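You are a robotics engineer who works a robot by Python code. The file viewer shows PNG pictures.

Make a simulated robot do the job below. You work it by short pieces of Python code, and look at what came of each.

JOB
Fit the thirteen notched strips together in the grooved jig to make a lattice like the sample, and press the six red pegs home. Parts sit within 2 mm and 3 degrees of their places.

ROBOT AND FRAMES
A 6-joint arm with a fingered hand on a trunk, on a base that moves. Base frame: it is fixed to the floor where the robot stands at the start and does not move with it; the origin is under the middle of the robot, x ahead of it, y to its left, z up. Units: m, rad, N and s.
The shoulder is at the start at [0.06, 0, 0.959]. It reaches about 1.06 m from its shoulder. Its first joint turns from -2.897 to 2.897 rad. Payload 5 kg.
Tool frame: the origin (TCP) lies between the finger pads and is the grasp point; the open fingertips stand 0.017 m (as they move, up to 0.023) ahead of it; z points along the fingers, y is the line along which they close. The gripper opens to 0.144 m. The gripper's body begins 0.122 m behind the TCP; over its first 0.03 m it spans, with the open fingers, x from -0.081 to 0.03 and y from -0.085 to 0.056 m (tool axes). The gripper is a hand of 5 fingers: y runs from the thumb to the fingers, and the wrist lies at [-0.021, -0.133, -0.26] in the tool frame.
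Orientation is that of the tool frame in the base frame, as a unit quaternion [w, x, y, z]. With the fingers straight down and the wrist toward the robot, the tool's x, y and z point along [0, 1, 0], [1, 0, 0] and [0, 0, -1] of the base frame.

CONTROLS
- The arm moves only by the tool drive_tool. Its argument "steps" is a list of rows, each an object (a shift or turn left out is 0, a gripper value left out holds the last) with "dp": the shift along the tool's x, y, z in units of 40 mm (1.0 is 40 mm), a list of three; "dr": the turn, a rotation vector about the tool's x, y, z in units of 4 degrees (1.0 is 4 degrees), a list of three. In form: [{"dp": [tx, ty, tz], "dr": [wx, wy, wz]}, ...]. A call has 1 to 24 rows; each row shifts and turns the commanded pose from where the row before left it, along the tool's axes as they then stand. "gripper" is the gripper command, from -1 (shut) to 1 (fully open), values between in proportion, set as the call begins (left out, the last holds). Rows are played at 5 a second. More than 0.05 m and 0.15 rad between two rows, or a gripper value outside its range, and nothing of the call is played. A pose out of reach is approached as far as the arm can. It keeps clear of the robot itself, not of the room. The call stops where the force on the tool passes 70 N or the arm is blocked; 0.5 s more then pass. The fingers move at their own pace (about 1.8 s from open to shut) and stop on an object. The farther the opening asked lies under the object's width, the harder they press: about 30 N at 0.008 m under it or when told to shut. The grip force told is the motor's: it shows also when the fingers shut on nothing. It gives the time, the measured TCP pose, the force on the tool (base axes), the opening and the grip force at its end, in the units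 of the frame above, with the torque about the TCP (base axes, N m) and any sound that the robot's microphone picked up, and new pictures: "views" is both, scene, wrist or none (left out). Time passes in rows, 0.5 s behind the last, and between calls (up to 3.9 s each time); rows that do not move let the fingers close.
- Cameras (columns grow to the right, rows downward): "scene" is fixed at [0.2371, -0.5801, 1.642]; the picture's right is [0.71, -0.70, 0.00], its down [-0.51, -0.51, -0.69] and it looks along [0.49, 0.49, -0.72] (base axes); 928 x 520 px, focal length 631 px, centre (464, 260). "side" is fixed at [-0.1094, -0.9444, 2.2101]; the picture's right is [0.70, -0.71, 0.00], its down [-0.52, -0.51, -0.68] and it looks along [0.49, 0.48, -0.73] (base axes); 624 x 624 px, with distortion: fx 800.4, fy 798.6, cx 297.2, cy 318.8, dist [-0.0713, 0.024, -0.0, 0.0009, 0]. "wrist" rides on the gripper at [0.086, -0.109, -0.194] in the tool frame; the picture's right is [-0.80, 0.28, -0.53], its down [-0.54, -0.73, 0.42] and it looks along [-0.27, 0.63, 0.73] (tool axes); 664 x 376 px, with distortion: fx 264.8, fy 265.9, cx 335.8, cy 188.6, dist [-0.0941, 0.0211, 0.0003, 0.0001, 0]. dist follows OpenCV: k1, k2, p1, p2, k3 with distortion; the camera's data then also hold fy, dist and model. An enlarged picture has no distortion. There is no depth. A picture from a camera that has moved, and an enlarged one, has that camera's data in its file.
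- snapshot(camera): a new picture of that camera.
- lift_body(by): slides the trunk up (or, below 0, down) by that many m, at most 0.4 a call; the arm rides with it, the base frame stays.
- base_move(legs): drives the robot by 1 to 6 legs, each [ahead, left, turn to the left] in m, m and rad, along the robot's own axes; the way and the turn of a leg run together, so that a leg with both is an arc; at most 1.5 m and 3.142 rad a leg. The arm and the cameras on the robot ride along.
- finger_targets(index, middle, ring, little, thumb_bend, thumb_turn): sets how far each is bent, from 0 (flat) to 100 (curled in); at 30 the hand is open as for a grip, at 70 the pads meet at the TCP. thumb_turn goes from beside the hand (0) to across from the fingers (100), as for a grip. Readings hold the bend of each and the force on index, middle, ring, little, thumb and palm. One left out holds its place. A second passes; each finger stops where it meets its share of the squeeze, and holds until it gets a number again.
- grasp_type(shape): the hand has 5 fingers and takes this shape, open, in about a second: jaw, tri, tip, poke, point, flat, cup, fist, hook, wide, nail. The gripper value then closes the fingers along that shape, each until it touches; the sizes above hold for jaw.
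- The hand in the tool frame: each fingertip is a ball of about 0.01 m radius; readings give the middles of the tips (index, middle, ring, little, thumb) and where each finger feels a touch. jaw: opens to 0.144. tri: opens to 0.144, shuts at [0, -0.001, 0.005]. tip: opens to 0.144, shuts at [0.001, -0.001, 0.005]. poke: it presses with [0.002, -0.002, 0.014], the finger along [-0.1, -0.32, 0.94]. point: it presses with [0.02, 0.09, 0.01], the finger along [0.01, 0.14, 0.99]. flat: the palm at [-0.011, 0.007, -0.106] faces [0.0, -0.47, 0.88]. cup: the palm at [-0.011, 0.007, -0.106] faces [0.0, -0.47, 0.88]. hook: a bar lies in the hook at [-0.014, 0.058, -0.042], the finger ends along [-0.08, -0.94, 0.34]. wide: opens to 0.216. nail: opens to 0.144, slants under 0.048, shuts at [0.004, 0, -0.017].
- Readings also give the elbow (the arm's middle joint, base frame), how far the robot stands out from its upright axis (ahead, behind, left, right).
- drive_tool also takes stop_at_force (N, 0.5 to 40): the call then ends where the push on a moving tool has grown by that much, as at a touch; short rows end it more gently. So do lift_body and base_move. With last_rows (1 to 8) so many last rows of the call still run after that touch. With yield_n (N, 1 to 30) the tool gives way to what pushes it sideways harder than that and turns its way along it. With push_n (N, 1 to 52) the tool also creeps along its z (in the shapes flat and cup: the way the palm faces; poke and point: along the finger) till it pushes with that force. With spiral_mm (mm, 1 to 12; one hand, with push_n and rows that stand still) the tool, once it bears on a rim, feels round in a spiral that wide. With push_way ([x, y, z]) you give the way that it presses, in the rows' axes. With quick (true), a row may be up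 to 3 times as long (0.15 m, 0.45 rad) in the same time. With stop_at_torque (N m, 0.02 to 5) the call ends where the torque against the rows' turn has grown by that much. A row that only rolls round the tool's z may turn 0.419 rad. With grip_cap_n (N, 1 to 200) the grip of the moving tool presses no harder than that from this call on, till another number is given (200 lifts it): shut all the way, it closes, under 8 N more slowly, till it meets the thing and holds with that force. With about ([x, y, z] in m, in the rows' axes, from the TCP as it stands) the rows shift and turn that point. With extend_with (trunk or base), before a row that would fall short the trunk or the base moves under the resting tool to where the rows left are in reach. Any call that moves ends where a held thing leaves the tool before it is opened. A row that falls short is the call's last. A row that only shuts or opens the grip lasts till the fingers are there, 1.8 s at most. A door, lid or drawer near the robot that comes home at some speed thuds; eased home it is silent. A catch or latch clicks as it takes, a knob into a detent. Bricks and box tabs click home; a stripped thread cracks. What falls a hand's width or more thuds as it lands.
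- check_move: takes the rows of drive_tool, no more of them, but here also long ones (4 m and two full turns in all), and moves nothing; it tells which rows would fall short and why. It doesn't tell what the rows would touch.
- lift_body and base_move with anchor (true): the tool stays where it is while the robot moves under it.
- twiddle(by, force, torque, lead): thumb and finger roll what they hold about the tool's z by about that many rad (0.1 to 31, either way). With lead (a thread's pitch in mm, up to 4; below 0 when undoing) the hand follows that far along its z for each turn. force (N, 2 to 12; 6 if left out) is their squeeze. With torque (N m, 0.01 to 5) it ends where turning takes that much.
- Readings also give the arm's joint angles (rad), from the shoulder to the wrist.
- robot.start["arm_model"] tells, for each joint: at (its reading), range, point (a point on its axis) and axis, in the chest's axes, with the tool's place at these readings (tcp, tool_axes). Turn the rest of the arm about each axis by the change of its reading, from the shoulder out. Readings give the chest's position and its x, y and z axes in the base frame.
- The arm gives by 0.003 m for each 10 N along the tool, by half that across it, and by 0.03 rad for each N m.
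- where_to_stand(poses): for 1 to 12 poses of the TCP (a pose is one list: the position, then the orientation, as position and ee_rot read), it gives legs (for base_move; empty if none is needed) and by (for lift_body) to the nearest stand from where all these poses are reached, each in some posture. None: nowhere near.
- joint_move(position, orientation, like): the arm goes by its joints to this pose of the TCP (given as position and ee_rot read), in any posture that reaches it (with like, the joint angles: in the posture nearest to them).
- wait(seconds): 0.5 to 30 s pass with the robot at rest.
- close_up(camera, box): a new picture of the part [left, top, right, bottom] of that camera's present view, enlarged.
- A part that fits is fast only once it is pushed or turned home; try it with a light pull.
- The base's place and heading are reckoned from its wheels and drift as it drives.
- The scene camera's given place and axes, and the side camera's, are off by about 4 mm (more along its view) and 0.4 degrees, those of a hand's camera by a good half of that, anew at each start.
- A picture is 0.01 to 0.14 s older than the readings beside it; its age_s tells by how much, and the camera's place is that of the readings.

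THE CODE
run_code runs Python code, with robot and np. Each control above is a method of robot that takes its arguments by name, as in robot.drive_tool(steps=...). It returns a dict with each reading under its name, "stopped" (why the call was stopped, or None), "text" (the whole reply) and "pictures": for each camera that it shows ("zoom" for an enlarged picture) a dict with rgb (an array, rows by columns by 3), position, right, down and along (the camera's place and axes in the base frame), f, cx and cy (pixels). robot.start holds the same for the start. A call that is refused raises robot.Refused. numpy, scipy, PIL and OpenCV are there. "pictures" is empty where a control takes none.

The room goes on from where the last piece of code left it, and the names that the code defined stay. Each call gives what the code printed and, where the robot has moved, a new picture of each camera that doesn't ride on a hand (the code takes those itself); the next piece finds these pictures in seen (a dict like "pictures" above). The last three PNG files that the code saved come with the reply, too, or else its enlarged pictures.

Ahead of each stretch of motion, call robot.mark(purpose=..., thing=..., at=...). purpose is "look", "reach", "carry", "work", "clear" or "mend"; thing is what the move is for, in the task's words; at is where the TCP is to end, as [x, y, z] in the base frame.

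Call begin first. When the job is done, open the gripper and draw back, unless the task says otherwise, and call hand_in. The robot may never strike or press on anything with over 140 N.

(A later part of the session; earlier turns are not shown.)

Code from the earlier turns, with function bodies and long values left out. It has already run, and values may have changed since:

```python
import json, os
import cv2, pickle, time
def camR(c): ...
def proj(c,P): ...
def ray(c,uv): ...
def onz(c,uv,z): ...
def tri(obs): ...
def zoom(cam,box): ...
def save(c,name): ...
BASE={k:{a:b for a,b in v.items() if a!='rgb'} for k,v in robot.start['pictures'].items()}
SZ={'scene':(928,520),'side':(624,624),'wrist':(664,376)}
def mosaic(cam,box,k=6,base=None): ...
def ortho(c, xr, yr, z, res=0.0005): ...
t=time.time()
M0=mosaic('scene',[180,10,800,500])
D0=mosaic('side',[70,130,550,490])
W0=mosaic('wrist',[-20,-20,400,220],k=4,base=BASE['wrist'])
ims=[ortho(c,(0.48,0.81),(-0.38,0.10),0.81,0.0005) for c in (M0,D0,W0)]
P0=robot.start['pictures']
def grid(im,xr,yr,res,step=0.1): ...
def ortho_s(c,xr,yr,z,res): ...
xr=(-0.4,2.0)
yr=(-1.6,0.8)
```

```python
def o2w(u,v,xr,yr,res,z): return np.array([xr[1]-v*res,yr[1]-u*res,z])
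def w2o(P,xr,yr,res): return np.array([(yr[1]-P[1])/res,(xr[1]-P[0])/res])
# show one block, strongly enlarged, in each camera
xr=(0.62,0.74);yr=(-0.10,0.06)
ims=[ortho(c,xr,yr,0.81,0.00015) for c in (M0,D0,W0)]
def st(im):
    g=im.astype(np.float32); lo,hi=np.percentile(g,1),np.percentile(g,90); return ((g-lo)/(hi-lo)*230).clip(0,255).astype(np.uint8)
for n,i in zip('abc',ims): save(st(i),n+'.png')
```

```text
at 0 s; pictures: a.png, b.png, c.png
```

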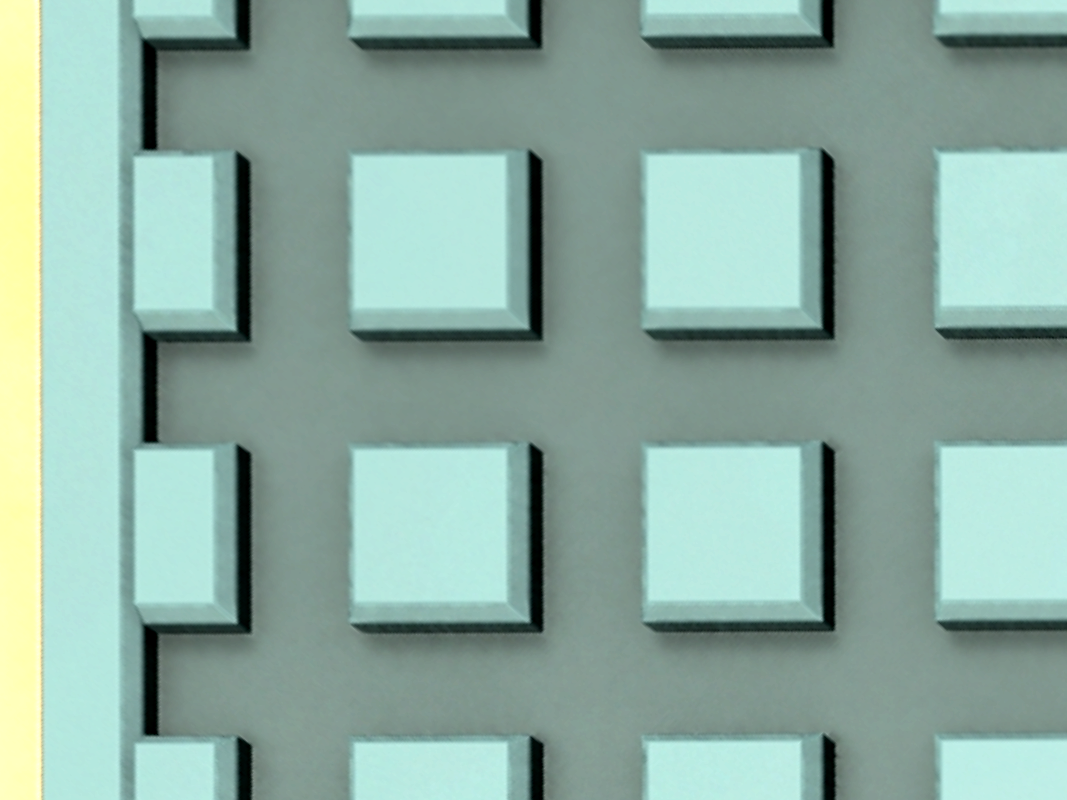

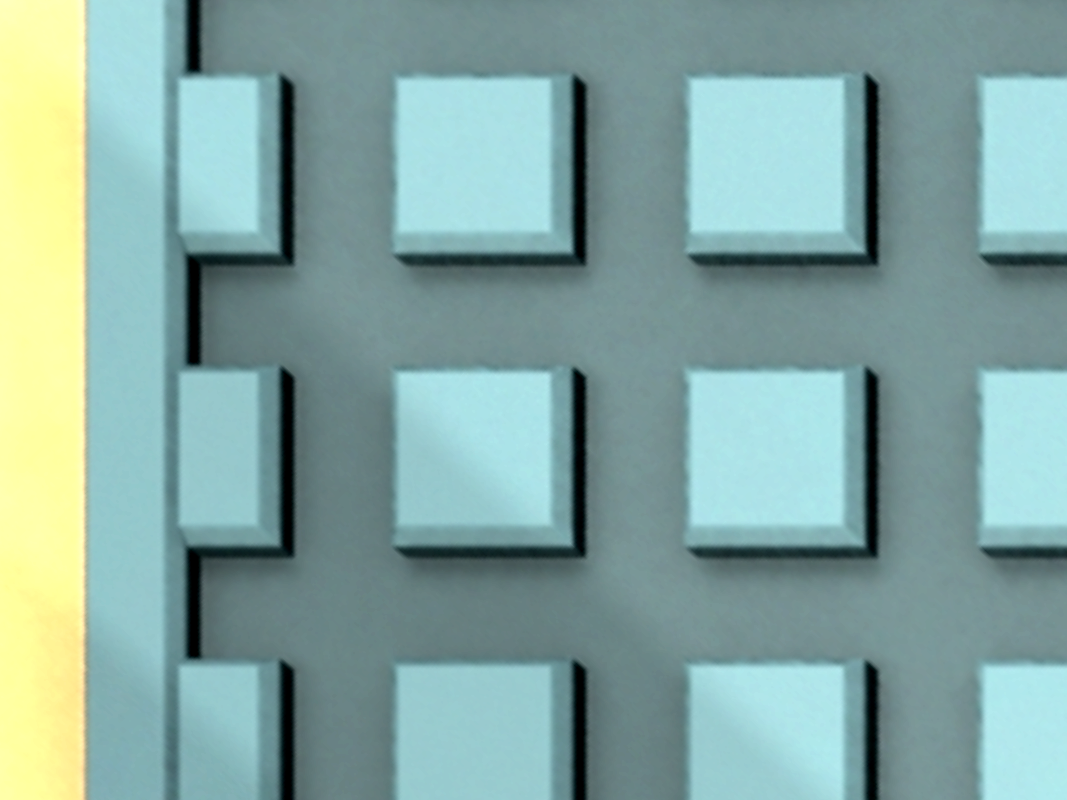

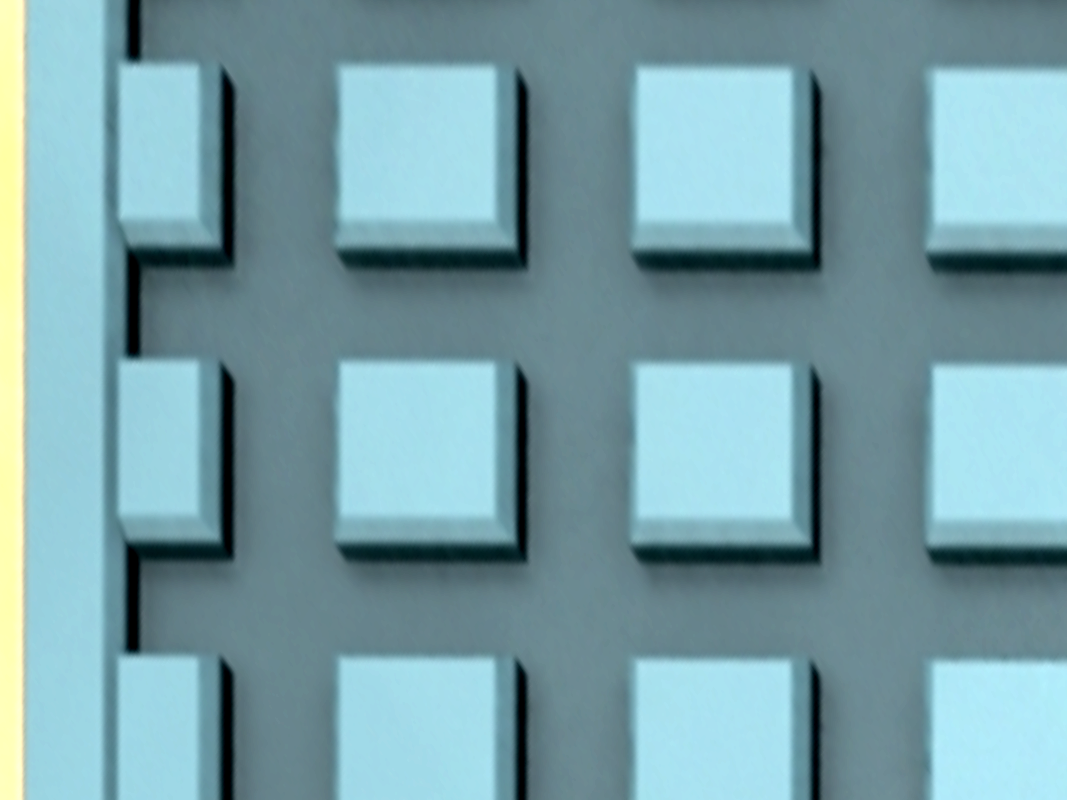

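```python
lib=r'''
import numpy as np, cv2
from scipy.spatial.transform import Rotation as Rot
from scipy.optimize import least_squares
from scipy.ndimage import map_coordinates, gaussian_filter1d
def T_(R=None,t=None):
    T=np.eye(4)
    if R is not None: T[:3,:3]=R
    if t is not None: T[:3,3]=t
    return T
def Rz(a): return Rot.from_rotvec([0,0,a]).as_matrix()
def Ry(a): return Rot.from_rotvec([0,a,0]).as_matrix()
def Rx(a): return Rot.from_rotvec([a,0,0]).as_matrix()
def tf(T,P): return np.asarray(P,float)@T[:3,:3].T+T[:3,3]
def q2R(q): return Rot.from_quat([q[1],q[2],q[3],q[0]]).as_matrix()
def R2q(R):
    q=Rot.from_matrix(R).as_quat(); return [float(q[3]),float(q[0]),float(q[1]),float(q[2])]
def v2T(v): return T_(Rot.from_rotvec(v[3:6]).as_matrix(),v[:3])
def T2v(T): return np.r_[T[:3,3],Rot.from_matrix(T[:3,:3]).as_rotvec()]
inv=np.linalg.inv
'''
exec(lib)
def camT(c): return T_(camR(c).T,c['position'])
def withT(c,T):
    d=dict(c); d['position']=T[:3,3].copy(); d['right'],d['down'],d['along']=T[:3,0].copy(),T[:3,1].copy(),T[:3,2].copy(); return d
def pj(c,Tc,P):
    q=(P-Tc[:3,3])@Tc[:3,:3]
    return np.stack([c['f']*q[...,0]/q[...,2]+c['cx'],c.get('fy',c['f'])*q[...,1]/q[...,2]+c['cy']],-1)
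def fimg(c):
    if '_f' not in c: c['_f']=cv2.GaussianBlur(c['rgb'].astype(np.float32),(0,0),0.8)
    return c['_f']
def search(c,Tc,A,B,rng,sign=None,out=None,nal=5,minstr=3.0,prior=True):
    """A,B: ends of short 3D edge pieces (world). returns found px, normal, strength"""
    a=pj(c,Tc,A); b=pj(c,Tc,B); m=pj(c,Tc,(A+B)/2); d=b-a; L=np.linalg.norm(d,axis=1,keepdims=True); n=np.stack([-d[:,1],d[:,0]],1)/np.maximum(L,1e-9)
    if out is not None:
        s=np.sign(((pj(c,Tc,(A+B)/2+out*1e-3)-m)*n).sum(1)); n=n*s[:,None]
    ss=np.arange(-rng-2,rng+2.01,0.5); al=np.linspace(-0.5,0.5,nal)
    pts=m[:,None,None,:]+al[None,:,None,None]*d[:,None,None,:]+ss[None,None,:,None]*n[:,None,None,:]
    im=fimg(c); H,W=im.shape[:2]
    ok=(pts[...,0].min((1,2))>1)&(pts[...,0].max((1,2))<W-2)&(pts[...,1].min((1,2))>1)&(pts[...,1].max((1,2))<H-2)
    pr=np.stack([map_coordinates(im[...,k],[pts[...,1],pts[...,0]],order=1,mode='nearest') for k in range(3)],-1).mean(1)
    ok&=(pr.max(2).min(1)>0.5)
    g=gaussian_filter1d(pr,1.5,axis=1,order=1)*2
    mag=np.linalg.norm(g,axis=2)/np.sqrt(3)
    if sign is not None:
        sg=np.asarray(sign)[:,None]; mag=np.where(sg==0,mag,np.maximum(g.mean(2)*sg,0))
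    w=np.exp(-0.5*(ss/(rng*0.8))**2) if prior else np.ones_like(ss)
    pk=np.zeros_like(mag); pk[:,1:-1]=(mag[:,1:-1]>=mag[:,:-2])&(mag[:,1:-1]>mag[:,2:])
    sc=mag*pk*w*(np.abs(ss)<=rng); i=sc.argmax(1); i=np.clip(i,1,len(ss)-2); r=np.arange(len(i))
    y0,y1,y2=mag[r,i-1],mag[r,i],mag[r,i+1]; off=np.clip(0.5*(y0-y2)/np.minimum(y0-2*y1+y2,-1e-9),-1,1)
    s=ss[i]+off*0.5; ok&=(sc[r,i]>0)&(y1>minstr)
    return m+n*s[:,None],n,y1,ok
# jig frame: origin = middle of the groove floor, x ahead (rows), y left (columns)
JG=dict(p=0.044,hw=0.01365,ch=0.002,h=0.005)
def jig_edges(Cj,G=JG):
    """camera place in jig frame -> edge pieces (kind, i, j, side, t)"""
    E=[]
    for i in range(4):
        for j in range(7):
            cen=np.array([(i-1.5)*G['p'],(j-3)*G['p'],0])
            for s,nv in enumerate(NV):
                dv=Cj-cen-nv*G['hw']; el=np.degrees(np.arctan2(dv[2],dv@nv))
                for t in (-0.005,0.005):
                    if el<78: E+= [(0,i,j,s,t),(1,i,j,s,t),(2,i,j,s,t)]
                    elif el>139: E.append((3,i,j,s,t))
                    elif 92<el<120: E.append((4,i,j,s,t))
    return np.array(E)
NV=np.array([[1,0,0],[-1,0,0],[0,1,0],[0,-1,0]],float); TV=np.array([[0,1,0],[0,1,0],[1,0,0],[1,0,0]],float)
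def jig_pts(E,G=JG):
    k=E[:,0].astype(int); s=E[:,3].astype(int)
    cen=np.stack([(E[:,1]-1.5)*G['p'],(E[:,2]-3)*G['p'],0*E[:,1]],1)
    hw=np.array([G['hw'],G['hw'],G['hw']-G['ch'],G['hw']-G['ch'],G['hw']])[k]
    z=np.array([G['h']-G['ch'],0,G['h'],G['h'],G['h']-G['ch']])[k]
    P=cen+NV[s]*hw[:,None]+TV[s]*E[:,4:5]; P[:,2]=z
    sign=np.array([-1,1,-1,-1,-1])[k]
    return P,TV[s],NV[s],sign
# first guess from the screws in the top views
scr={'M':[(106,107),(840,104),(106,577)],'D':[(119,83),(852,83),(119,553),(852,554)],'W':[(101,78),(842,83),(100,552),(841,556)]}
xr=(0.48,0.81);yr=(-0.38,0.10)
JS=np.array([[0.1178,0.1838,0.005],[0.1178,-0.1838,0.005],[-0.1178,0.1838,0.005],[-0.1178,-0.1838,0.005]])
cams={'M':M0,'D':D0,'W':W0}
TJ0=T_(None,[0.652,-0.136,0.805])
Tc={}
for k,c in cams.items():
    uv=proj(c,np.array([o2w(u,v,xr,yr,0.0005,0.81) for u,v in scr[k]])); Pw=tf(TJ0,JS[:len(uv)])
    f=lambda v: np.r_[(pj(c,camT(c)@v2T(v),Pw)-uv).ravel()/2,v[:3]/0.006,v[3:]/0.01]
    s=least_squares(f,np.zeros(6)); Tc[k]=camT(c)@v2T(s.x); print(k,s.x,np.abs(s.fun[:-6]).max())
def draw(c,Tcam,A,B,col=(255,0,0),im=None,sc=1):
    im=(c['rgb'].copy() if sc==1 else cv2.resize(c['rgb'],None,fx=sc,fy=sc,interpolation=cv2.INTER_CUBIC)) if im is None else im
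    for a,b in zip((pj(c,Tcam,A)+0.5)*sc-0.5,(pj(c,Tcam,B)+0.5)*sc-0.5):
        if np.abs(np.r_[a,b]).max()<2e4: cv2.line(im,tuple(np.round(a*16).astype(int)),tuple(np.round(b*16).astype(int)),col,1,cv2.LINE_AA,4)
    return im
G=dict(JG); TJ=TJ0.copy()
sig={'M':[.003,.003,.005,.005,.005,.005],'D':[.003,.003,.005,.005,.005,.005],'W':[.002,.002,.002,.004,.004,.004]}
dv={k:T2v(inv(camT(cams[k]))@Tc[k]) for k in cams}; jx=np.r_[TJ0[:3,3],0]
for it,rng in enumerate((4,3,2.5,2.5)):
    obs={}
    for k,c in cams.items():
        E=jig_edges(tf(inv(TJ),Tc[k][:3,3]),G); P,Tv,Nv,sg=jig_pts(E,G)
        uv,n,stg,ok=search(c,Tc[k],tf(TJ,P-Tv*0.004),tf(TJ,P+Tv*0.004),rng,sg,Nv@TJ[:3,:3].T-np.array([0,0,.5])*(E[:,:1]<3),minstr=1.5)
        obs[k]=(E[ok],uv[ok],n[ok])
    def un(x):
        return {k:x[6*i:6*i+6] for i,k in enumerate(cams)},T_(Rz(x[21]),x[18:21]),dict(p=0.044,hw=x[22],ch=x[23],h=x[24])
    def f(x):
        d,TJ_,G_=un(x); r=[]
        for k,c in cams.items():
            E,uv,n=obs[k]; e=((pj(c,camT(c)@v2T(d[k]),tf(TJ_,jig_pts(E,G_)[0]))-uv)*n).sum(1)
            r+=[e/np.sqrt(1+(e/1.0)**2)**0.5/1.0,d[k]/sig[k]]
        return np.concatenate(r)
    s=least_squares(f,np.r_[np.concatenate([dv[k] for k in cams]),jx,G['hw'],G['ch'],G['h']],x_scale=1e-3)
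    dv,TJ,G=un(s.x); jx=s.x[18:22]; Tc={k:camT(cams[k])@v2T(dv[k]) for k in cams}
    print(it,jx,G)
for k,c in cams.items():
    E,uv,n=obs[k]; e=((pj(c,Tc[k],tf(TJ,jig_pts(E,G)[0]))-uv)*n).sum(1)
    print(k,dv[k],len(e),[(kk,(E[:,0]==kk).sum(),round(float(np.median(e[E[:,0]==kk])),2),round(float(np.median(np.abs(e[E[:,0]==kk]))),2)) for kk in range(5) if (E[:,0]==kk).any()])
print(np.sqrt(np.diag(inv(s.jac.T@s.jac)))[18:])
```

```text
M [ 0.0021 -0.0021  0.0046  0.0044  0.006   0.0003] 0.21054943942033333
D [-0.0002 -0.0018  0.0003  0.0014 -0.0021  0.0001] 0.32658655554030247
W [-0.0017 -0.0018  0.0031  0.0006  0.0025 -0.0038] 0.21012252620607796
0 [ 0.646  -0.1384  0.8069 -0.0006] {'p': 0.044, 'hw': np.float64(0.013115540408041618), 'ch': np.float64(0.0020015831686784535), 'h': np.float64(0.005251987470498678)}
1 [ 0.6457 -0.1391  0.8078 -0.0004] {'p': 0.044, 'hw': np.float64(0.013011159757699673), 'ch': np.float64(0.002002249006378604), 'h': np.float64(0.005264363561525167)}
2 [ 0.6457 -0.1391  0.8081 -0.0004] {'p': 0.044, 'hw': np.float64(0.013011194608113437), 'ch': np.float64(0.0020015430504627843), 'h': np.float64(0.005263326165133622)}
3 [ 0.6457 -0.1391  0.8081 -0.0004] {'p': 0.044, 'hw': np.float64(0.0130112078447175), 'ch': np.float64(0.002001538615378574), 'h': np.float64(0.005261879981943479)}
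M [ 0.0037 -0.0022  0.0013  0.002   0.0026  0.0024] 391 [(0, np.int64(107), -0.03, 0.09), (1, np.int64(105), -0.01, 0.09), (2, np.int64(108), 0.08, 0.19), (4, np.int64(71), 0.13, 0.28)]
D [-0.0013 -0.0006 -0.0022  0.0008 -0.0027  0.0012] 325 [(0, np.int64(93), -0.04, 0.07), (1, np.int64(88), -0.13, 0.18), (2, np.int64(92), -0.1, 0.11), (4, np.int64(52), -0.37, 0.37)]
W [-0.001   0.0012 -0.0002  0.0003  0.0033 -0.0033] 304 [(0, np.int64(88), -0.02, 0.11), (1, np.int64(88), -0.02, 0.07), (2, np.int64(88), 0.04, 0.07), (4, np.int64(40), 0.24, 0.35)]
[0.0018 0.002  0.0017 0.0024 0.     0.     0.0001]
at 0 s; pictures: none, as the robot has not moved
```

```python
JG.update(hw=0.013,ch=0.002,h=0.0052)
CAL={'scene':v2T(dv['M']),'side':v2T(dv['D']),'wrist':v2T(dv['W'])}
def cal(c,cam=None): 
    d=withT(c,camT(c)@CAL[cam or c['cam']]); return d
Mc,Dc,Wc=cal(M0),cal(D0),cal(W0)
xr=(0.47,0.60);yr=(0.03,0.21)
for n,c in zip('abc',(Mc,Dc,Wc)): save(ortho(c,xr,yr,0.817,0.00015),n+'.png')
```

```text
at 0 s; pictures: a.png, b.png, c.png
```

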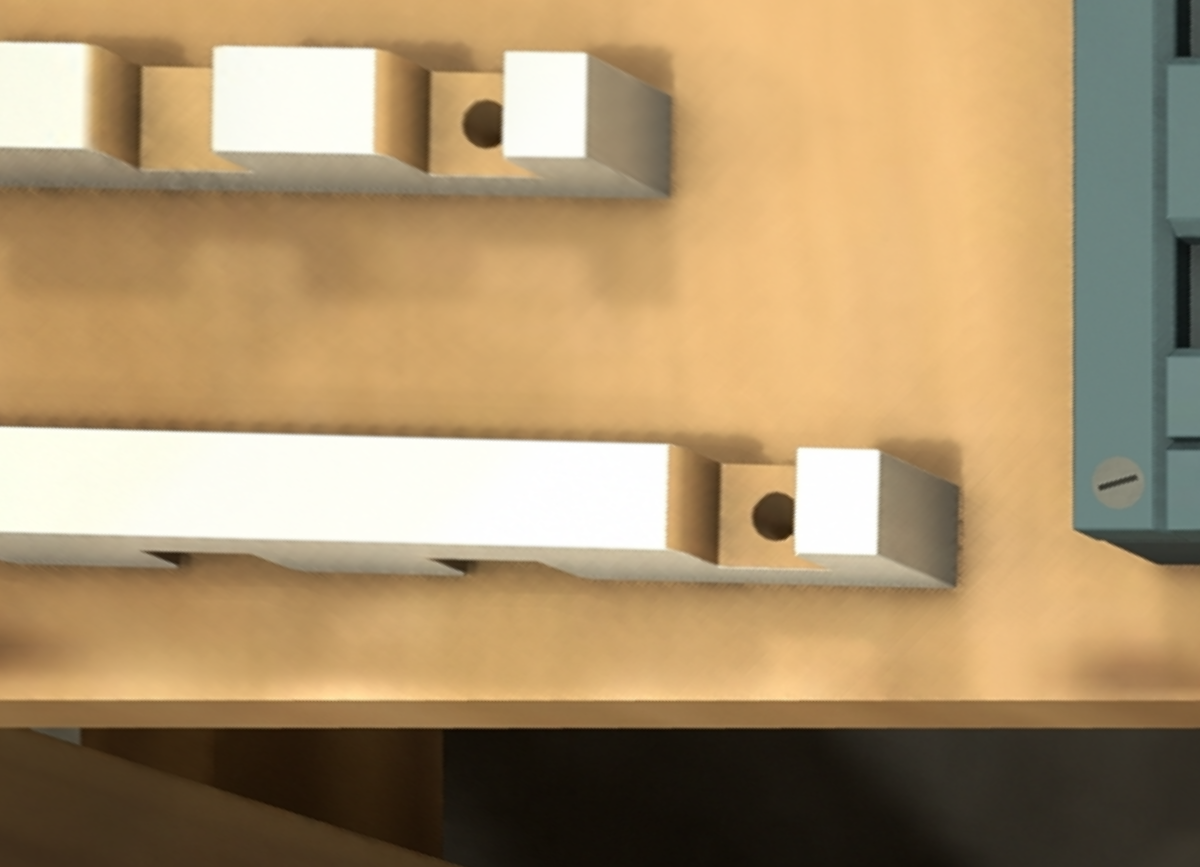

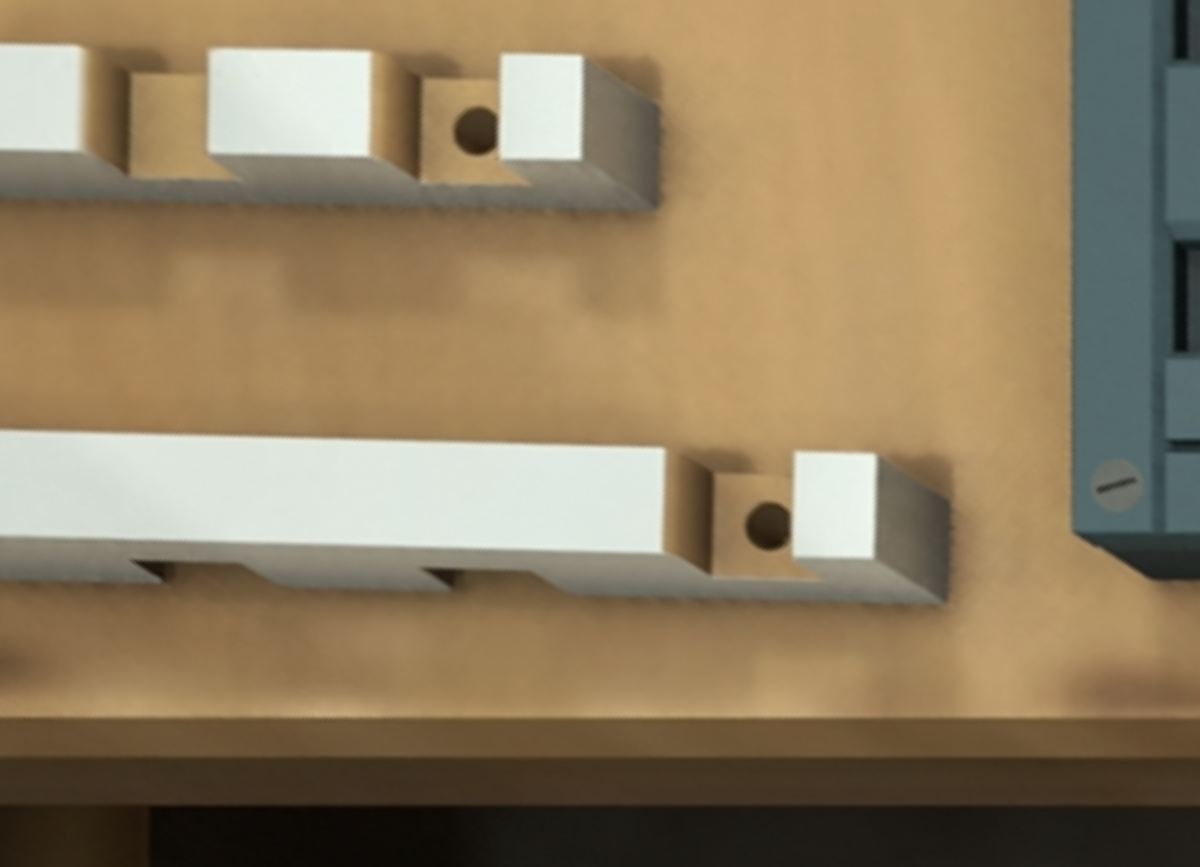

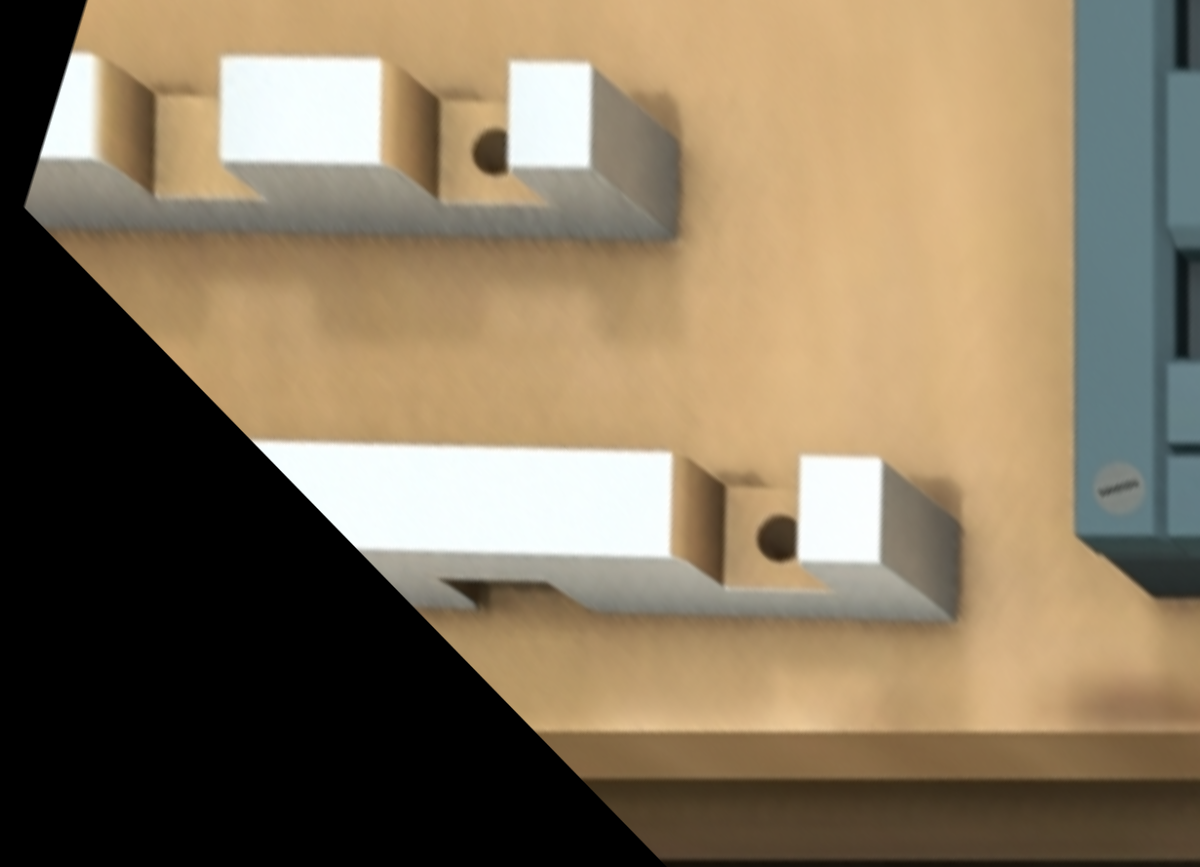

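```python
ZT=0.796
xr=(0.46,1.34);yr=(-0.45,0.52)
save(grid(ortho(Mc,xr,yr,ZT+0.016,0.0007),xr,yr,0.0007,0.1),'a.png')
save(grid(ortho(Dc,(1.1,1.4),(-0.45,-0.1),ZT+0.016,0.0004),(1.1,1.4),(-0.45,-0.1),0.0004,0.05),'b.png')
save(Mc['rgb'][:1700,1750:3450][::2,::2],'c.png')
```

```text
at 0 s; pictures: a.png, b.png, c.png
```

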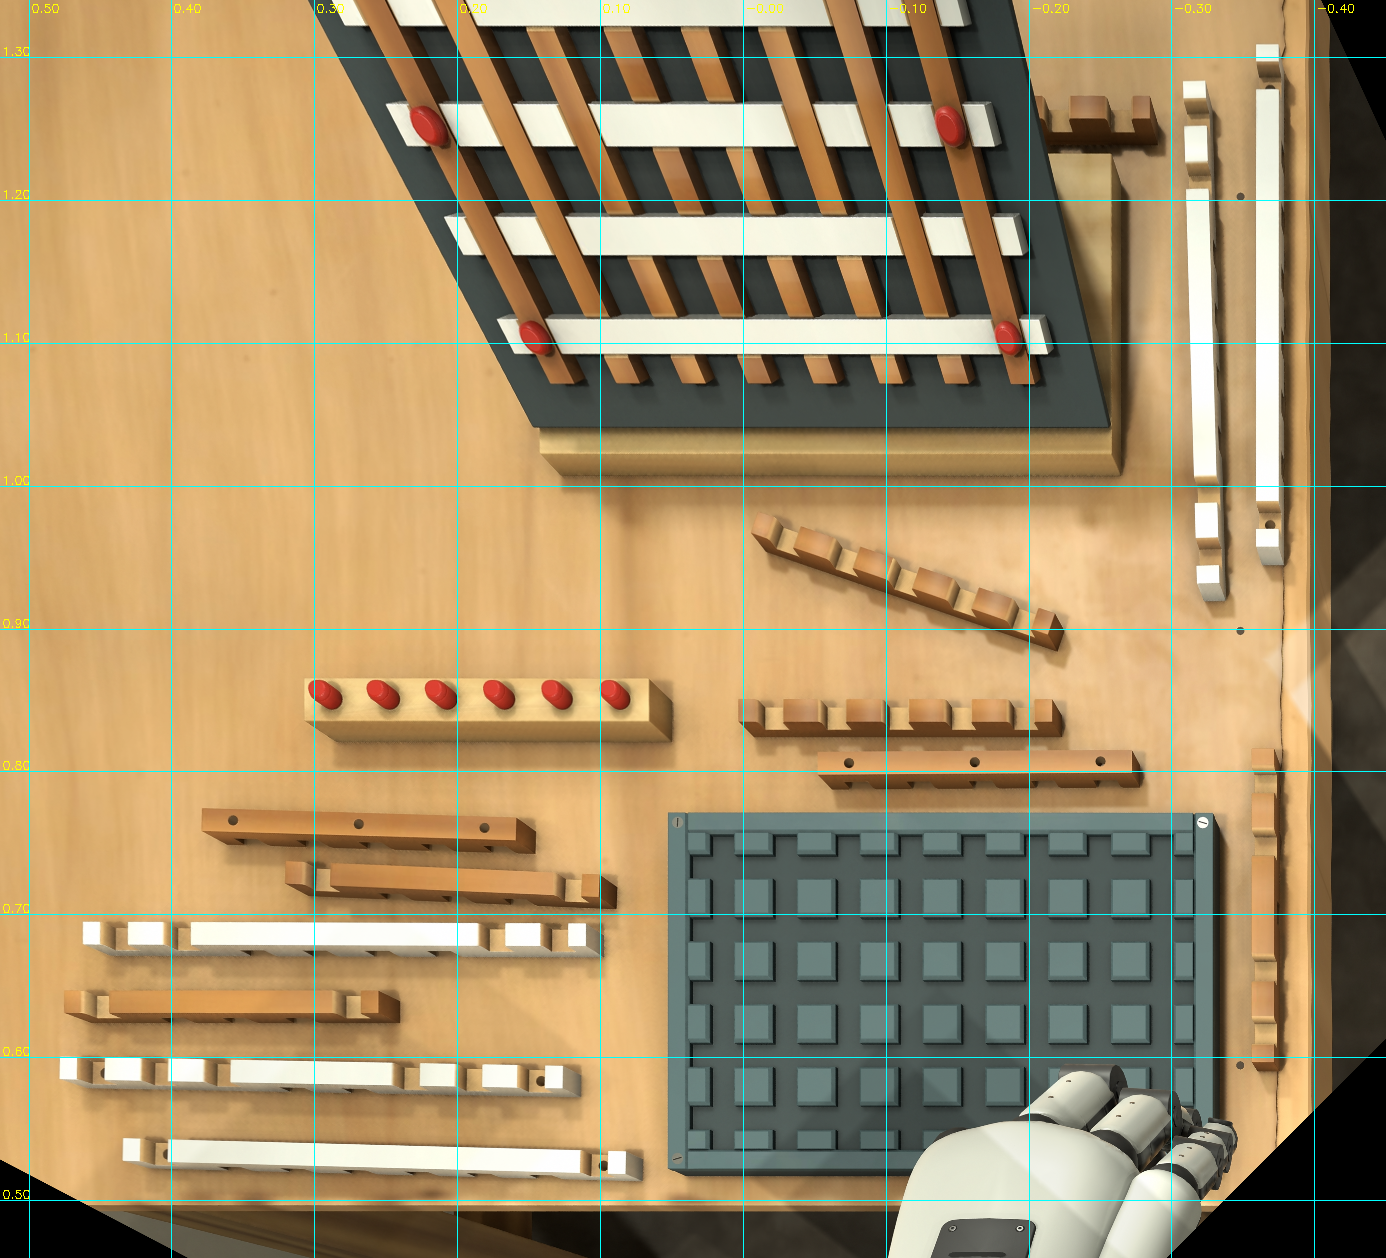

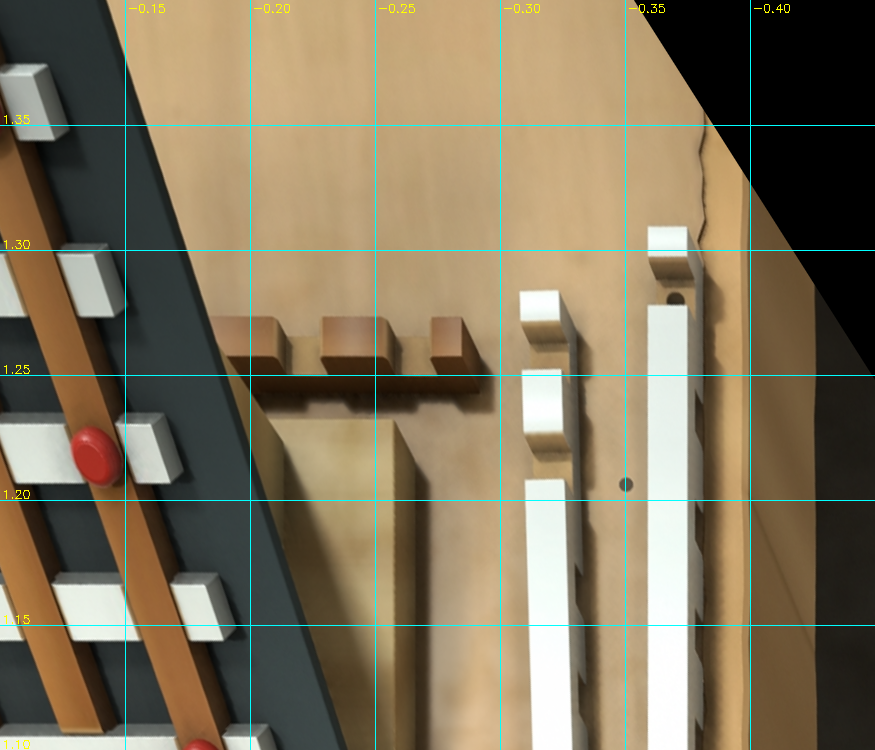

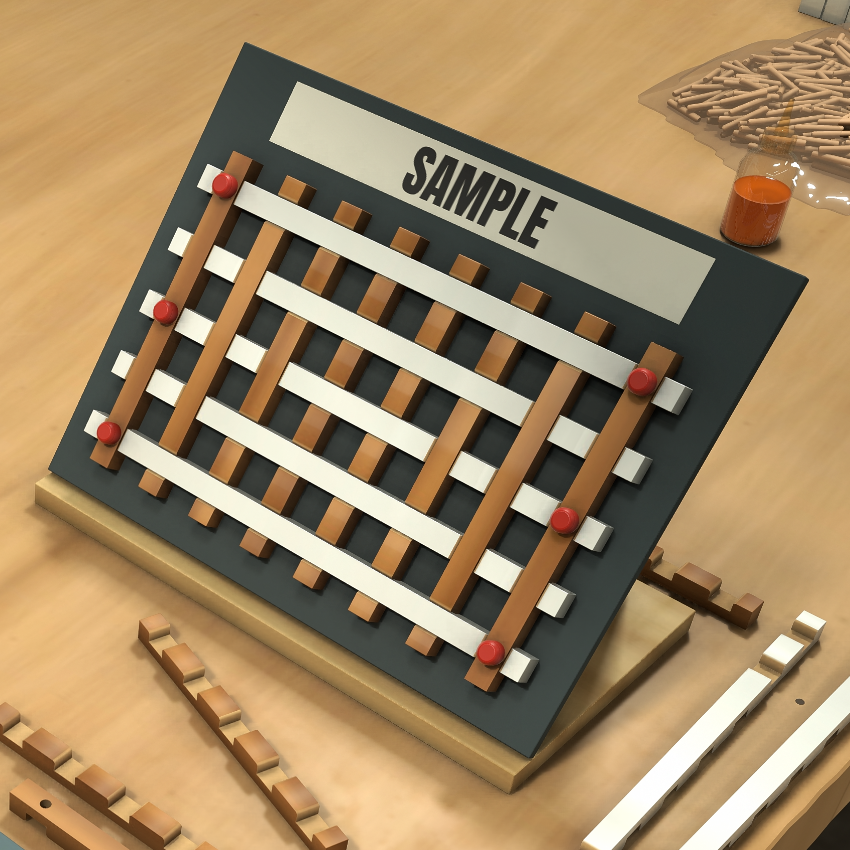

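```python
PAT={'B4':'UUUUU','B3':'UUDUU','B2':'UDDDU','B1':'DDDDD','W3':'UUUDDUUU','W2':'UUDDDDUU','W1':'UDDDDDDU'}
SG=dict(hw=0.008,hh=0.008,nw=0.00825,ch=0.0015,nd=0.0,end=0.022)
def notches(kind):
    p=PAT[kind]; return [((i-(len(p)-1)/2)*0.044,1 if ch=='U' else -1) for i,ch in enumerate(p)]
def halfL(kind,S=SG): return (len(PAT[kind])-1)/2*0.044+S['end']
def inside(kind,P,S=SG,eps=1e-4):
    m=(np.abs(P[...,0])<halfL(kind,S)-eps)&(np.abs(P[...,1])<S['hw']-eps)&(np.abs(P[...,2])<S['hh']-eps)
    for u,s in notches(kind):
        w=P[...,2]*s; m&=~((w>-eps)&(np.abs(P[...,0]-u)<S['nw']+eps+np.clip(w-(S['hh']-S['ch']),0,1)))
    return m
def strip_edges(kind,S=SG,seg=0.008):
    L=halfL(kind,S); A=[];B=[];K=[]
    L0=halfL(kind)
    def add(a,b,k,n=1):
        a=np.array(a);b=np.array(b); t=np.linspace(0,1,n+1)
        for i in range(n): A.append(a+(b-a)*(t[i]+0.12/n)); B.append(a+(b-a)*(t[i+1]-0.12/n)); K.append(k)
    hw,hh,nw,ch=S['hw'],S['hh'],S['nw'],S['ch']
    for s in (1,-1):
        us=[u for u,q in notches(kind) if q==s]
        br=[-L]+[x for u in us for x in (u-nw-ch,u+nw+ch)]+[L]; br0=[-L0]+[x for u in us for x in (u-0.00975,u+0.00975)]+[L0]
        for a,b,a0,b0 in zip(br[::2],br[1::2],br0[::2],br0[1::2]):
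            for v in (hw,-hw): add((a,v,s*hh),(b,v,s*hh),0 if s>0 else 1,max(1,int(round((b0-a0)/seg))))
            for u in (a,b): add((u,-hw,s*hh),(u,hw,s*hh),(2 if abs(u)>L-1e-6 else 3) if s>0 else 4,2)
        for u in us:
            for v in (hw,-hw):
                add((u-nw,v,0),(u+nw,v,0),5,2)
                for q in (1,-1): add((u+q*nw,v,0),(u+q*nw,v,s*(hh-ch)),6)
            for q in (1,-1): add((u+q*nw,-hw,0),(u+q*nw,hw,0),7,2)
    for u in (L,-L):
        for v in (hw,-hw): add((u,v,-hh),(u,v,hh),8,2)
    return np.array(A),np.array(B),np.array(K)
def visible(kind,Ts,P,C,others=()):
    """P local points; C camera place (world)"""
    Pw=tf(Ts,P); d=C-Pw; d/=np.linalg.norm(d,axis=1,keepdims=True)
    t=np.arange(0.0006,0.045,0.0006); Q=Pw[:,None]+d[:,None]*t[None,:,None]
    v=~inside(kind,tf(inv(Ts),Q)).any(1)
    for k2,T2 in others: v&=~inside(k2,tf(inv(T2),Q)).any(1)
    return v
def fit_strip(kind,T0,cs,sig,rngs=(0.003,0.0015,0.0008,0.0006),others=(),mask=None,verbose=True,kinds=(0,1,2,3,4,5,6,7,8),minstr=2.0,Tprior=None):
    """cs: calibrated pinhole pictures. sig: prior sigmas (u,v,w,roll,pitch,yaw) in the strip's axes"""
    A,B,K=strip_edges(kind); x=np.zeros(6); sig=np.array(sig,float); Tp=T0 if Tprior is None else Tprior; x=T2v(inv(Tp)@T0)
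    for rg in rngs:
        T=Tp@v2T(x); obs=[]
        for c in cs:
            Tc_=camT(c); C=Tc_[:3,3]
            vis=visible(kind,T,A,C,others)&visible(kind,T,B,C,others)&np.isin(K,kinds)
            vis&=(((tf(T,(A+B)/2)-C)@Tc_[:3,2])>0.03)
            if mask is not None: vis&=mask(c,tf(T,(A+B)/2))
            if not vis.any(): continue
            sc=c['f']/np.median((tf(T,A[vis])-C)@Tc_[:3,2])
            uv,n,stg,ok=search(c,Tc_,tf(T,A[vis]),tf(T,B[vis]),max(2,rg*sc),minstr=minstr)
            idx=np.where(vis)[0][ok]
            obs.append((c,Tc_,idx,uv[ok],n[ok],np.clip(stg[ok]/8,0.25,1),sc))
        def res(x,raw=False):
            T=Tp@v2T(x); r=[]
            for c,Tc_,idx,uv,n,w,sc in obs:
                e=((pj(c,Tc_,tf(T,(A[idx]+B[idx])/2))-uv)*n).sum(1)/sc
                if raw: r.append(e); continue
                s0=max(rg/4,0.00015); r.append(np.sign(e)*np.sqrt(np.log1p((e/s0)**2))*w)
            return r if raw else np.concatenate(r+[x/sig])
        s=least_squares(res,x,x_scale=np.r_[[1e-3]*3,[1e-2]*3]); x=s.x
    T=Tp@v2T(x); e=res(x,True); sd=np.sqrt(np.diag(inv(s.jac.T@s.jac)))
    info=dict(n=[len(q) for q in e],inl=[int((np.abs(q)<0.00025).sum()) for q in e],sd=sd,obs=obs,e=e,x=x)
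    if verbose: print(kind,'pos',T[:3,3],'yaw %.2f'%np.degrees(np.arctan2(T[1,0],T[0,0])),'pitch %.2f roll %.2f'%(np.degrees(np.arcsin(T[2,0])),np.degrees(np.arcsin(T[2,1]))),info['inl'],'/',info['n'])
    return T,info
def draw_strip(c,kind,T,im=None,col=(255,0,0),sc=1,others=()):
    A,B,K=strip_edges(kind); Tc_=camT(c); v=visible(kind,T,A,Tc_[:3,3],others)&visible(kind,T,B,Tc_[:3,3],others)&(((tf(T,A)-Tc_[:3,3])@Tc_[:3,2])>0.03)
    return draw(c,Tc_,tf(T,A[v]),tf(T,B[v]),col,im,sc)
xr=(0.46,1.34);yr=(-0.45,0.52)
ends={'W1a':((123,1149),(626,1163)),'W3':((60,1068),(563,1077)),'B2a':((65,1001),(379,1002)),'W2a':((83,933),(586,935)),'B2b':((286,873),(600,886)),'B1a':((202,819),(516,830)),
'B4a':((739,710),(1053,711)),'B1b':((818,763),(1132,761)),'B4b':((756,523),(1053,623)),'B3a':((1264,1062),(1263,748)),'W2b':((1209,584),(1194,81)),'W1b':((1267,547),(1267,44)),'B3b':((835,107),(1149,107))}
ST={}
for nm,(a,b) in ends.items():
    a=o2w(*a,xr,yr,0.0007,ZT+0.008); b=o2w(*b,xr,yr,0.0007,ZT+0.008); d=a-b
    T0=T_(Rz(np.arctan2(d[1],d[0])),(a+b)/2)
    mask=(lambda c,P:P[:,1]<-0.215) if nm=='B3b' else None
    print(nm,end=' ')
    ST[nm],info=fit_strip(nm[:2],T0,[Mc,Dc],[.003,.003,1e-5,1e-5,1e-5,.02],rngs=(0.0015,0.001,0.0007),mask=mask)
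im=Mc['rgb'].copy()
for nm,T in ST.items(): draw_strip(Mc,nm[:2],T,im)
save(im[950:1950,50:1400],'a.png'); save(im[1050:2150,1600:3650],'b.png')
```

```text
W1a W1 pos [0.5311 0.2585 0.804 ] yaw 88.49 pitch 0.00 roll -0.00 [157, 113] / [167, 167]
W3 W3 pos [0.5893 0.302  0.804 ] yaw 88.97 pitch 0.00 roll 0.00 [47, 39] / [174, 186]
B2a B2 pos [0.639  0.3646 0.804 ] yaw 89.82 pitch 0.00 roll 0.00 [50, 39] / [98, 104]
W2a W2 pos [0.6862 0.2859 0.804 ] yaw 89.77 pitch 0.00 roll 0.00 [28, 20] / [170, 175]
B2b B2 pos [0.7244 0.2099 0.804 ] yaw 87.63 pitch 0.00 roll 0.00 [8, 6] / [85, 95]
B1a B1 pos [0.7629 0.2687 0.804 ] yaw 87.99 pitch 0.00 roll 0.00 [28, 17] / [78, 92]
B4a B4 pos [ 0.8427 -0.1072  0.804 ] yaw 89.82 pitch 0.00 roll 0.00 [25, 19] / [116, 120]
B1b B1 pos [ 0.8066 -0.1625  0.804 ] yaw 90.36 pitch 0.00 roll 0.00 [78, 85] / [101, 102]
B4b B4 pos [ 0.9389 -0.1131  0.804 ] yaw 71.39 pitch 0.00 roll -0.00 [39, 41] / [96, 103]
B3a B3 pos [ 0.7065 -0.3644  0.804 ] yaw -179.82 pitch 0.00 roll 0.00 [23, 14] / [79, 87]
W2b W2 pos [ 1.1073 -0.321   0.804 ] yaw -178.29 pitch -0.00 roll 0.00 [23, 24] / [129, 164]
W1b W1 pos [ 1.1338 -0.3668  0.804 ] yaw -180.00 pitch 0.00 roll -0.00 [158, 154] / [166, 168]
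B3b B3 pos [ 1.2656 -0.1746  0.804 ] yaw 89.97 pitch 0.00 roll 0.00 [30, 27] / [34, 32]
at 0 s; pictures: a.png
```

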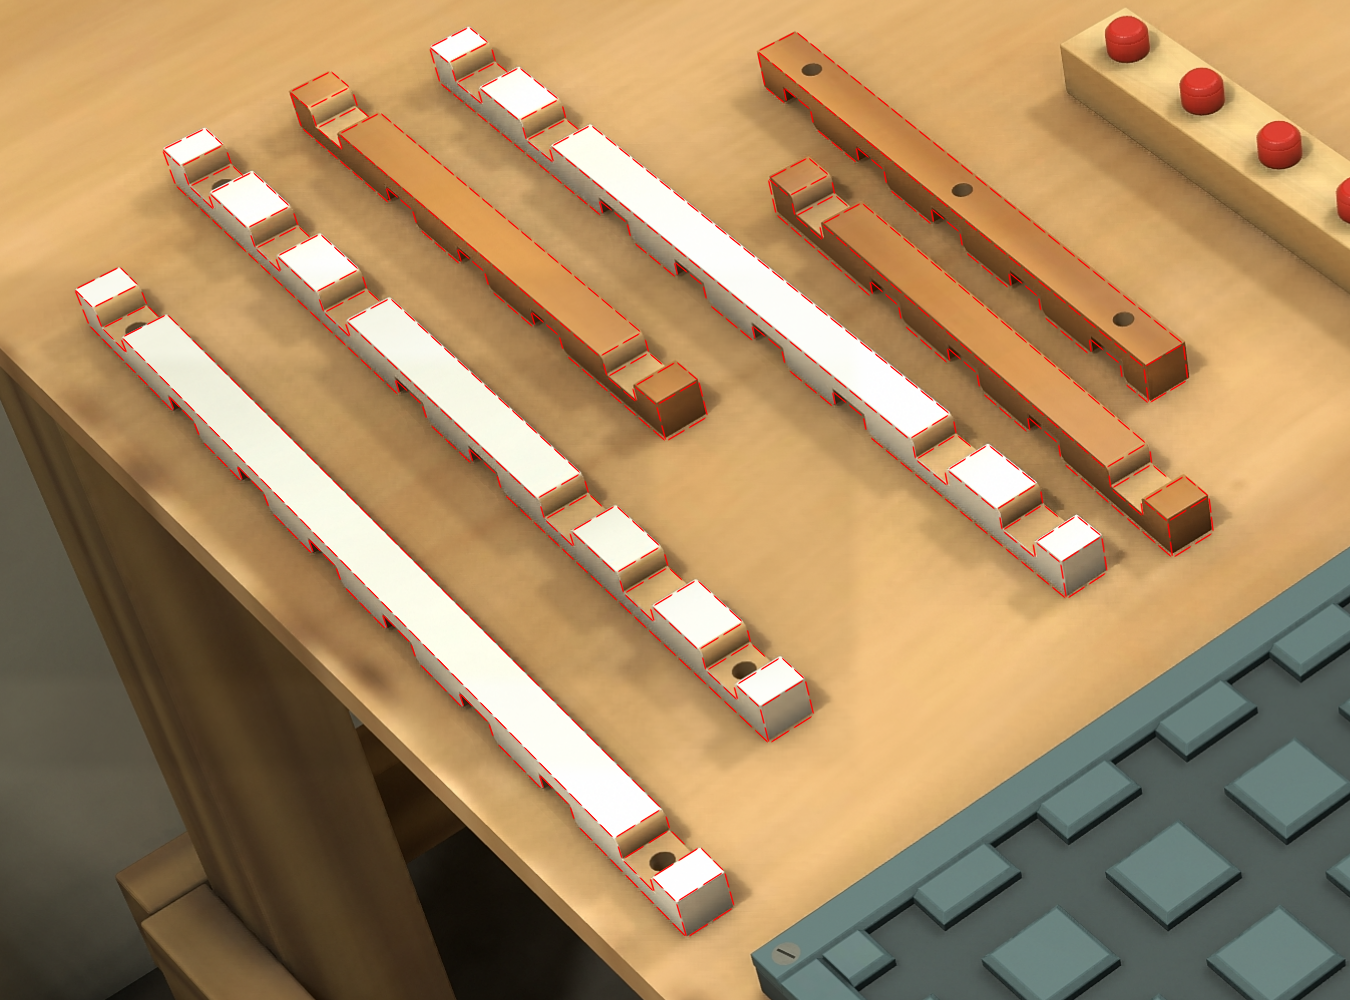

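```python
_ls=least_squares
def least_squares(f,x0,**k):
    x0=np.asarray(x0,float); s=_ls(lambda d:f(x0+d),np.zeros_like(x0),**k); s.x=s.x+x0; return s
INF={}
for nm in ST:
    mask=(lambda c,P:P[:,1]<-0.215) if nm=='B3b' else None
    print(nm,end=' ')
    ST[nm],INF[nm]=fit_strip(nm[:2],ST[nm],[Mc,Dc,Wc] if nm in('B4a','B1b','B4b','B3a') else [Mc,Dc],[.003,.003,1e-5,1e-5,1e-5,.02],rngs=(0.0015,0.001,0.0007),mask=mask)
# joint refinement: sizes, table height, cameras, jig
names=list(ST); camk={id(Mc):'M',id(Dc):'D',id(Wc):'W'}
def un(x):
    d={k:x[6*i:6*i+6] for i,k in enumerate(cams)}
    S=dict(hw=x[25],hh=x[26],nw=x[27],ch=x[28],end=x[29])
    return d,T_(Rz(x[21]),x[18:21]),dict(p=0.044,hw=x[22],ch=x[23],h=x[24]),S,x[30],x[31:].reshape(-1,3)
def f(x):
    d,TJ_,G_,S,zt,sp=un(x); r=[]; Tcs={k:camT(c)@v2T(d[k]) for k,c in cams.items()}
    rb=lambda e:np.sign(e)*np.sqrt(np.log1p((e/0.5)**2))*0.5
    for k,c in cams.items():
        E,uv,n=obs[k]; e=((pj(c,Tcs[k],tf(TJ_,jig_pts(E,G_)[0]))-uv)*n).sum(1); r+=[rb(e),d[k]/sig[k]]
    ed={k:strip_edges(k,S) for k in PAT}
    for nm,p in zip(names,sp):
        A,B,K=ed[nm[:2]]; T=T_(Rz(p[2]),[p[0],p[1],zt+S['hh']])
        for c,_,idx,uv,n,w,sc in INF[nm]['obs']:
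            r.append(rb(((pj(c,Tcs[camk[id(c)]],tf(T,(A[idx]+B[idx])/2))-uv)*n).sum(1))*w)
    return np.concatenate(r)
x0=np.r_[np.concatenate([dv[k] for k in cams]),jx,G['hw'],G['ch'],G['h'],0.008,0.008,0.00825,0.0015,0.022,ZT,np.concatenate([[ST[n][0,3],ST[n][1,3],np.arctan2(ST[n][1,0],ST[n][0,0])] for n in names])]
s=least_squares(f,x0,x_scale=1e-3,max_nfev=25)
d,TJ_,G_,S,zt,sp=un(s.x); print(d,TJ_[:3,3],s.x[21],G_,S,zt); print(sp)
```

```text
W1a W1 pos [0.5311 0.2585 0.804 ] yaw 88.49 pitch 0.00 roll -0.00 [157, 113] / [167, 167]
W3 W3 pos [0.5896 0.3027 0.804 ] yaw 88.94 pitch 0.00 roll -0.00 [135, 110] / [174, 184]
B2a B2 pos [0.6393 0.3659 0.804 ] yaw 89.94 pitch 0.00 roll -0.00 [90, 95] / [115, 113]
W2a W2 pos [0.6867 0.2864 0.804 ] yaw 89.81 pitch 0.00 roll -0.00 [120, 111] / [177, 176]
B2b B2 pos [0.7252 0.2111 0.804 ] yaw 87.53 pitch 0.00 roll -0.00 [93, 88] / [113, 112]
B1a B1 pos [0.7635 0.2693 0.804 ] yaw 88.29 pitch 0.00 roll -0.00 [101, 98] / [101, 101]
B4a B4 pos [ 0.8432 -0.1062  0.804 ] yaw 89.97 pitch -0.00 roll -0.00 [110, 108, 78] / [125, 124, 121]
B1b B1 pos [ 0.8068 -0.162   0.804 ] yaw 90.37 pitch 0.00 roll -0.00 [102, 101, 72] / [102, 102, 93]
B4b B4 pos [ 0.9395 -0.1114  0.804 ] yaw 71.06 pitch 0.00 roll -0.00 [115, 111, 76] / [128, 128, 122]
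B3a B3 pos [ 0.7069 -0.3635  0.804 ] yaw 179.97 pitch -0.00 roll -0.00 [82, 77, 67] / [120, 119, 126]
W2b W2 pos [ 1.1082 -0.3204  0.804 ] yaw -178.39 pitch 0.00 roll -0.00 [166, 146] / [178, 177]
W1b W1 pos [ 1.1338 -0.3668  0.804 ] yaw -180.00 pitch 0.00 roll -0.00 [158, 154] / [166, 168]
B3b B3 pos [ 1.2656 -0.1746  0.804 ] yaw 89.96 pitch 0.00 roll 0.00 [30, 27] / [34, 32]
{'M': array([ 0.0034, -0.0018,  0.002 ,  0.0016,  0.003 ,  0.0018]), 'D': array([-0.0023, -0.0012, -0.0014,  0.    , -0.002 ,  0.0006]), 'W': array([-0.0005,  0.0015,  0.0001, -0.0006,  0.0024, -0.004 ])} [ 0.6458 -0.1392  0.8068] 0.00015803959772482608 {'p': 0.044, 'hw': np.float64(0.013024815419321137), 'ch': np.float64(0.0020060253089695364), 'h': np.float64(0.005263026700572581)} {'hw': np.float64(0.007918202299389693), 'hh': np.float64(0.007804092531989621), 'nw': np.float64(0.008403207628945352), 'ch': np.float64(0.0012143279111853328), 'end': np.float64(0.021905678400435457)} 0.7951237640543721
[[ 0.531   0.258   1.5449]
 [ 0.5895  0.3021  1.5529]
 [ 0.639   0.3652  1.5708]
 [ 0.6865  0.2859  1.5683]
 [ 0.725   0.2106  1.5287]
 [ 0.7633  0.2688  1.5417]
 [ 0.8432 -0.1065  1.5713]
 [ 0.8069 -0.1622  1.5782]
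 [ 0.9394 -0.1117  1.2413]
 [ 0.7069 -0.3638  3.1417]
 [ 1.1085 -0.3205 -3.1135]
 [ 1.1343 -0.3668 -3.1415]
 [ 1.2659 -0.1747  1.5712]]
at 0 s; pictures: none, as the robot has not moved
```

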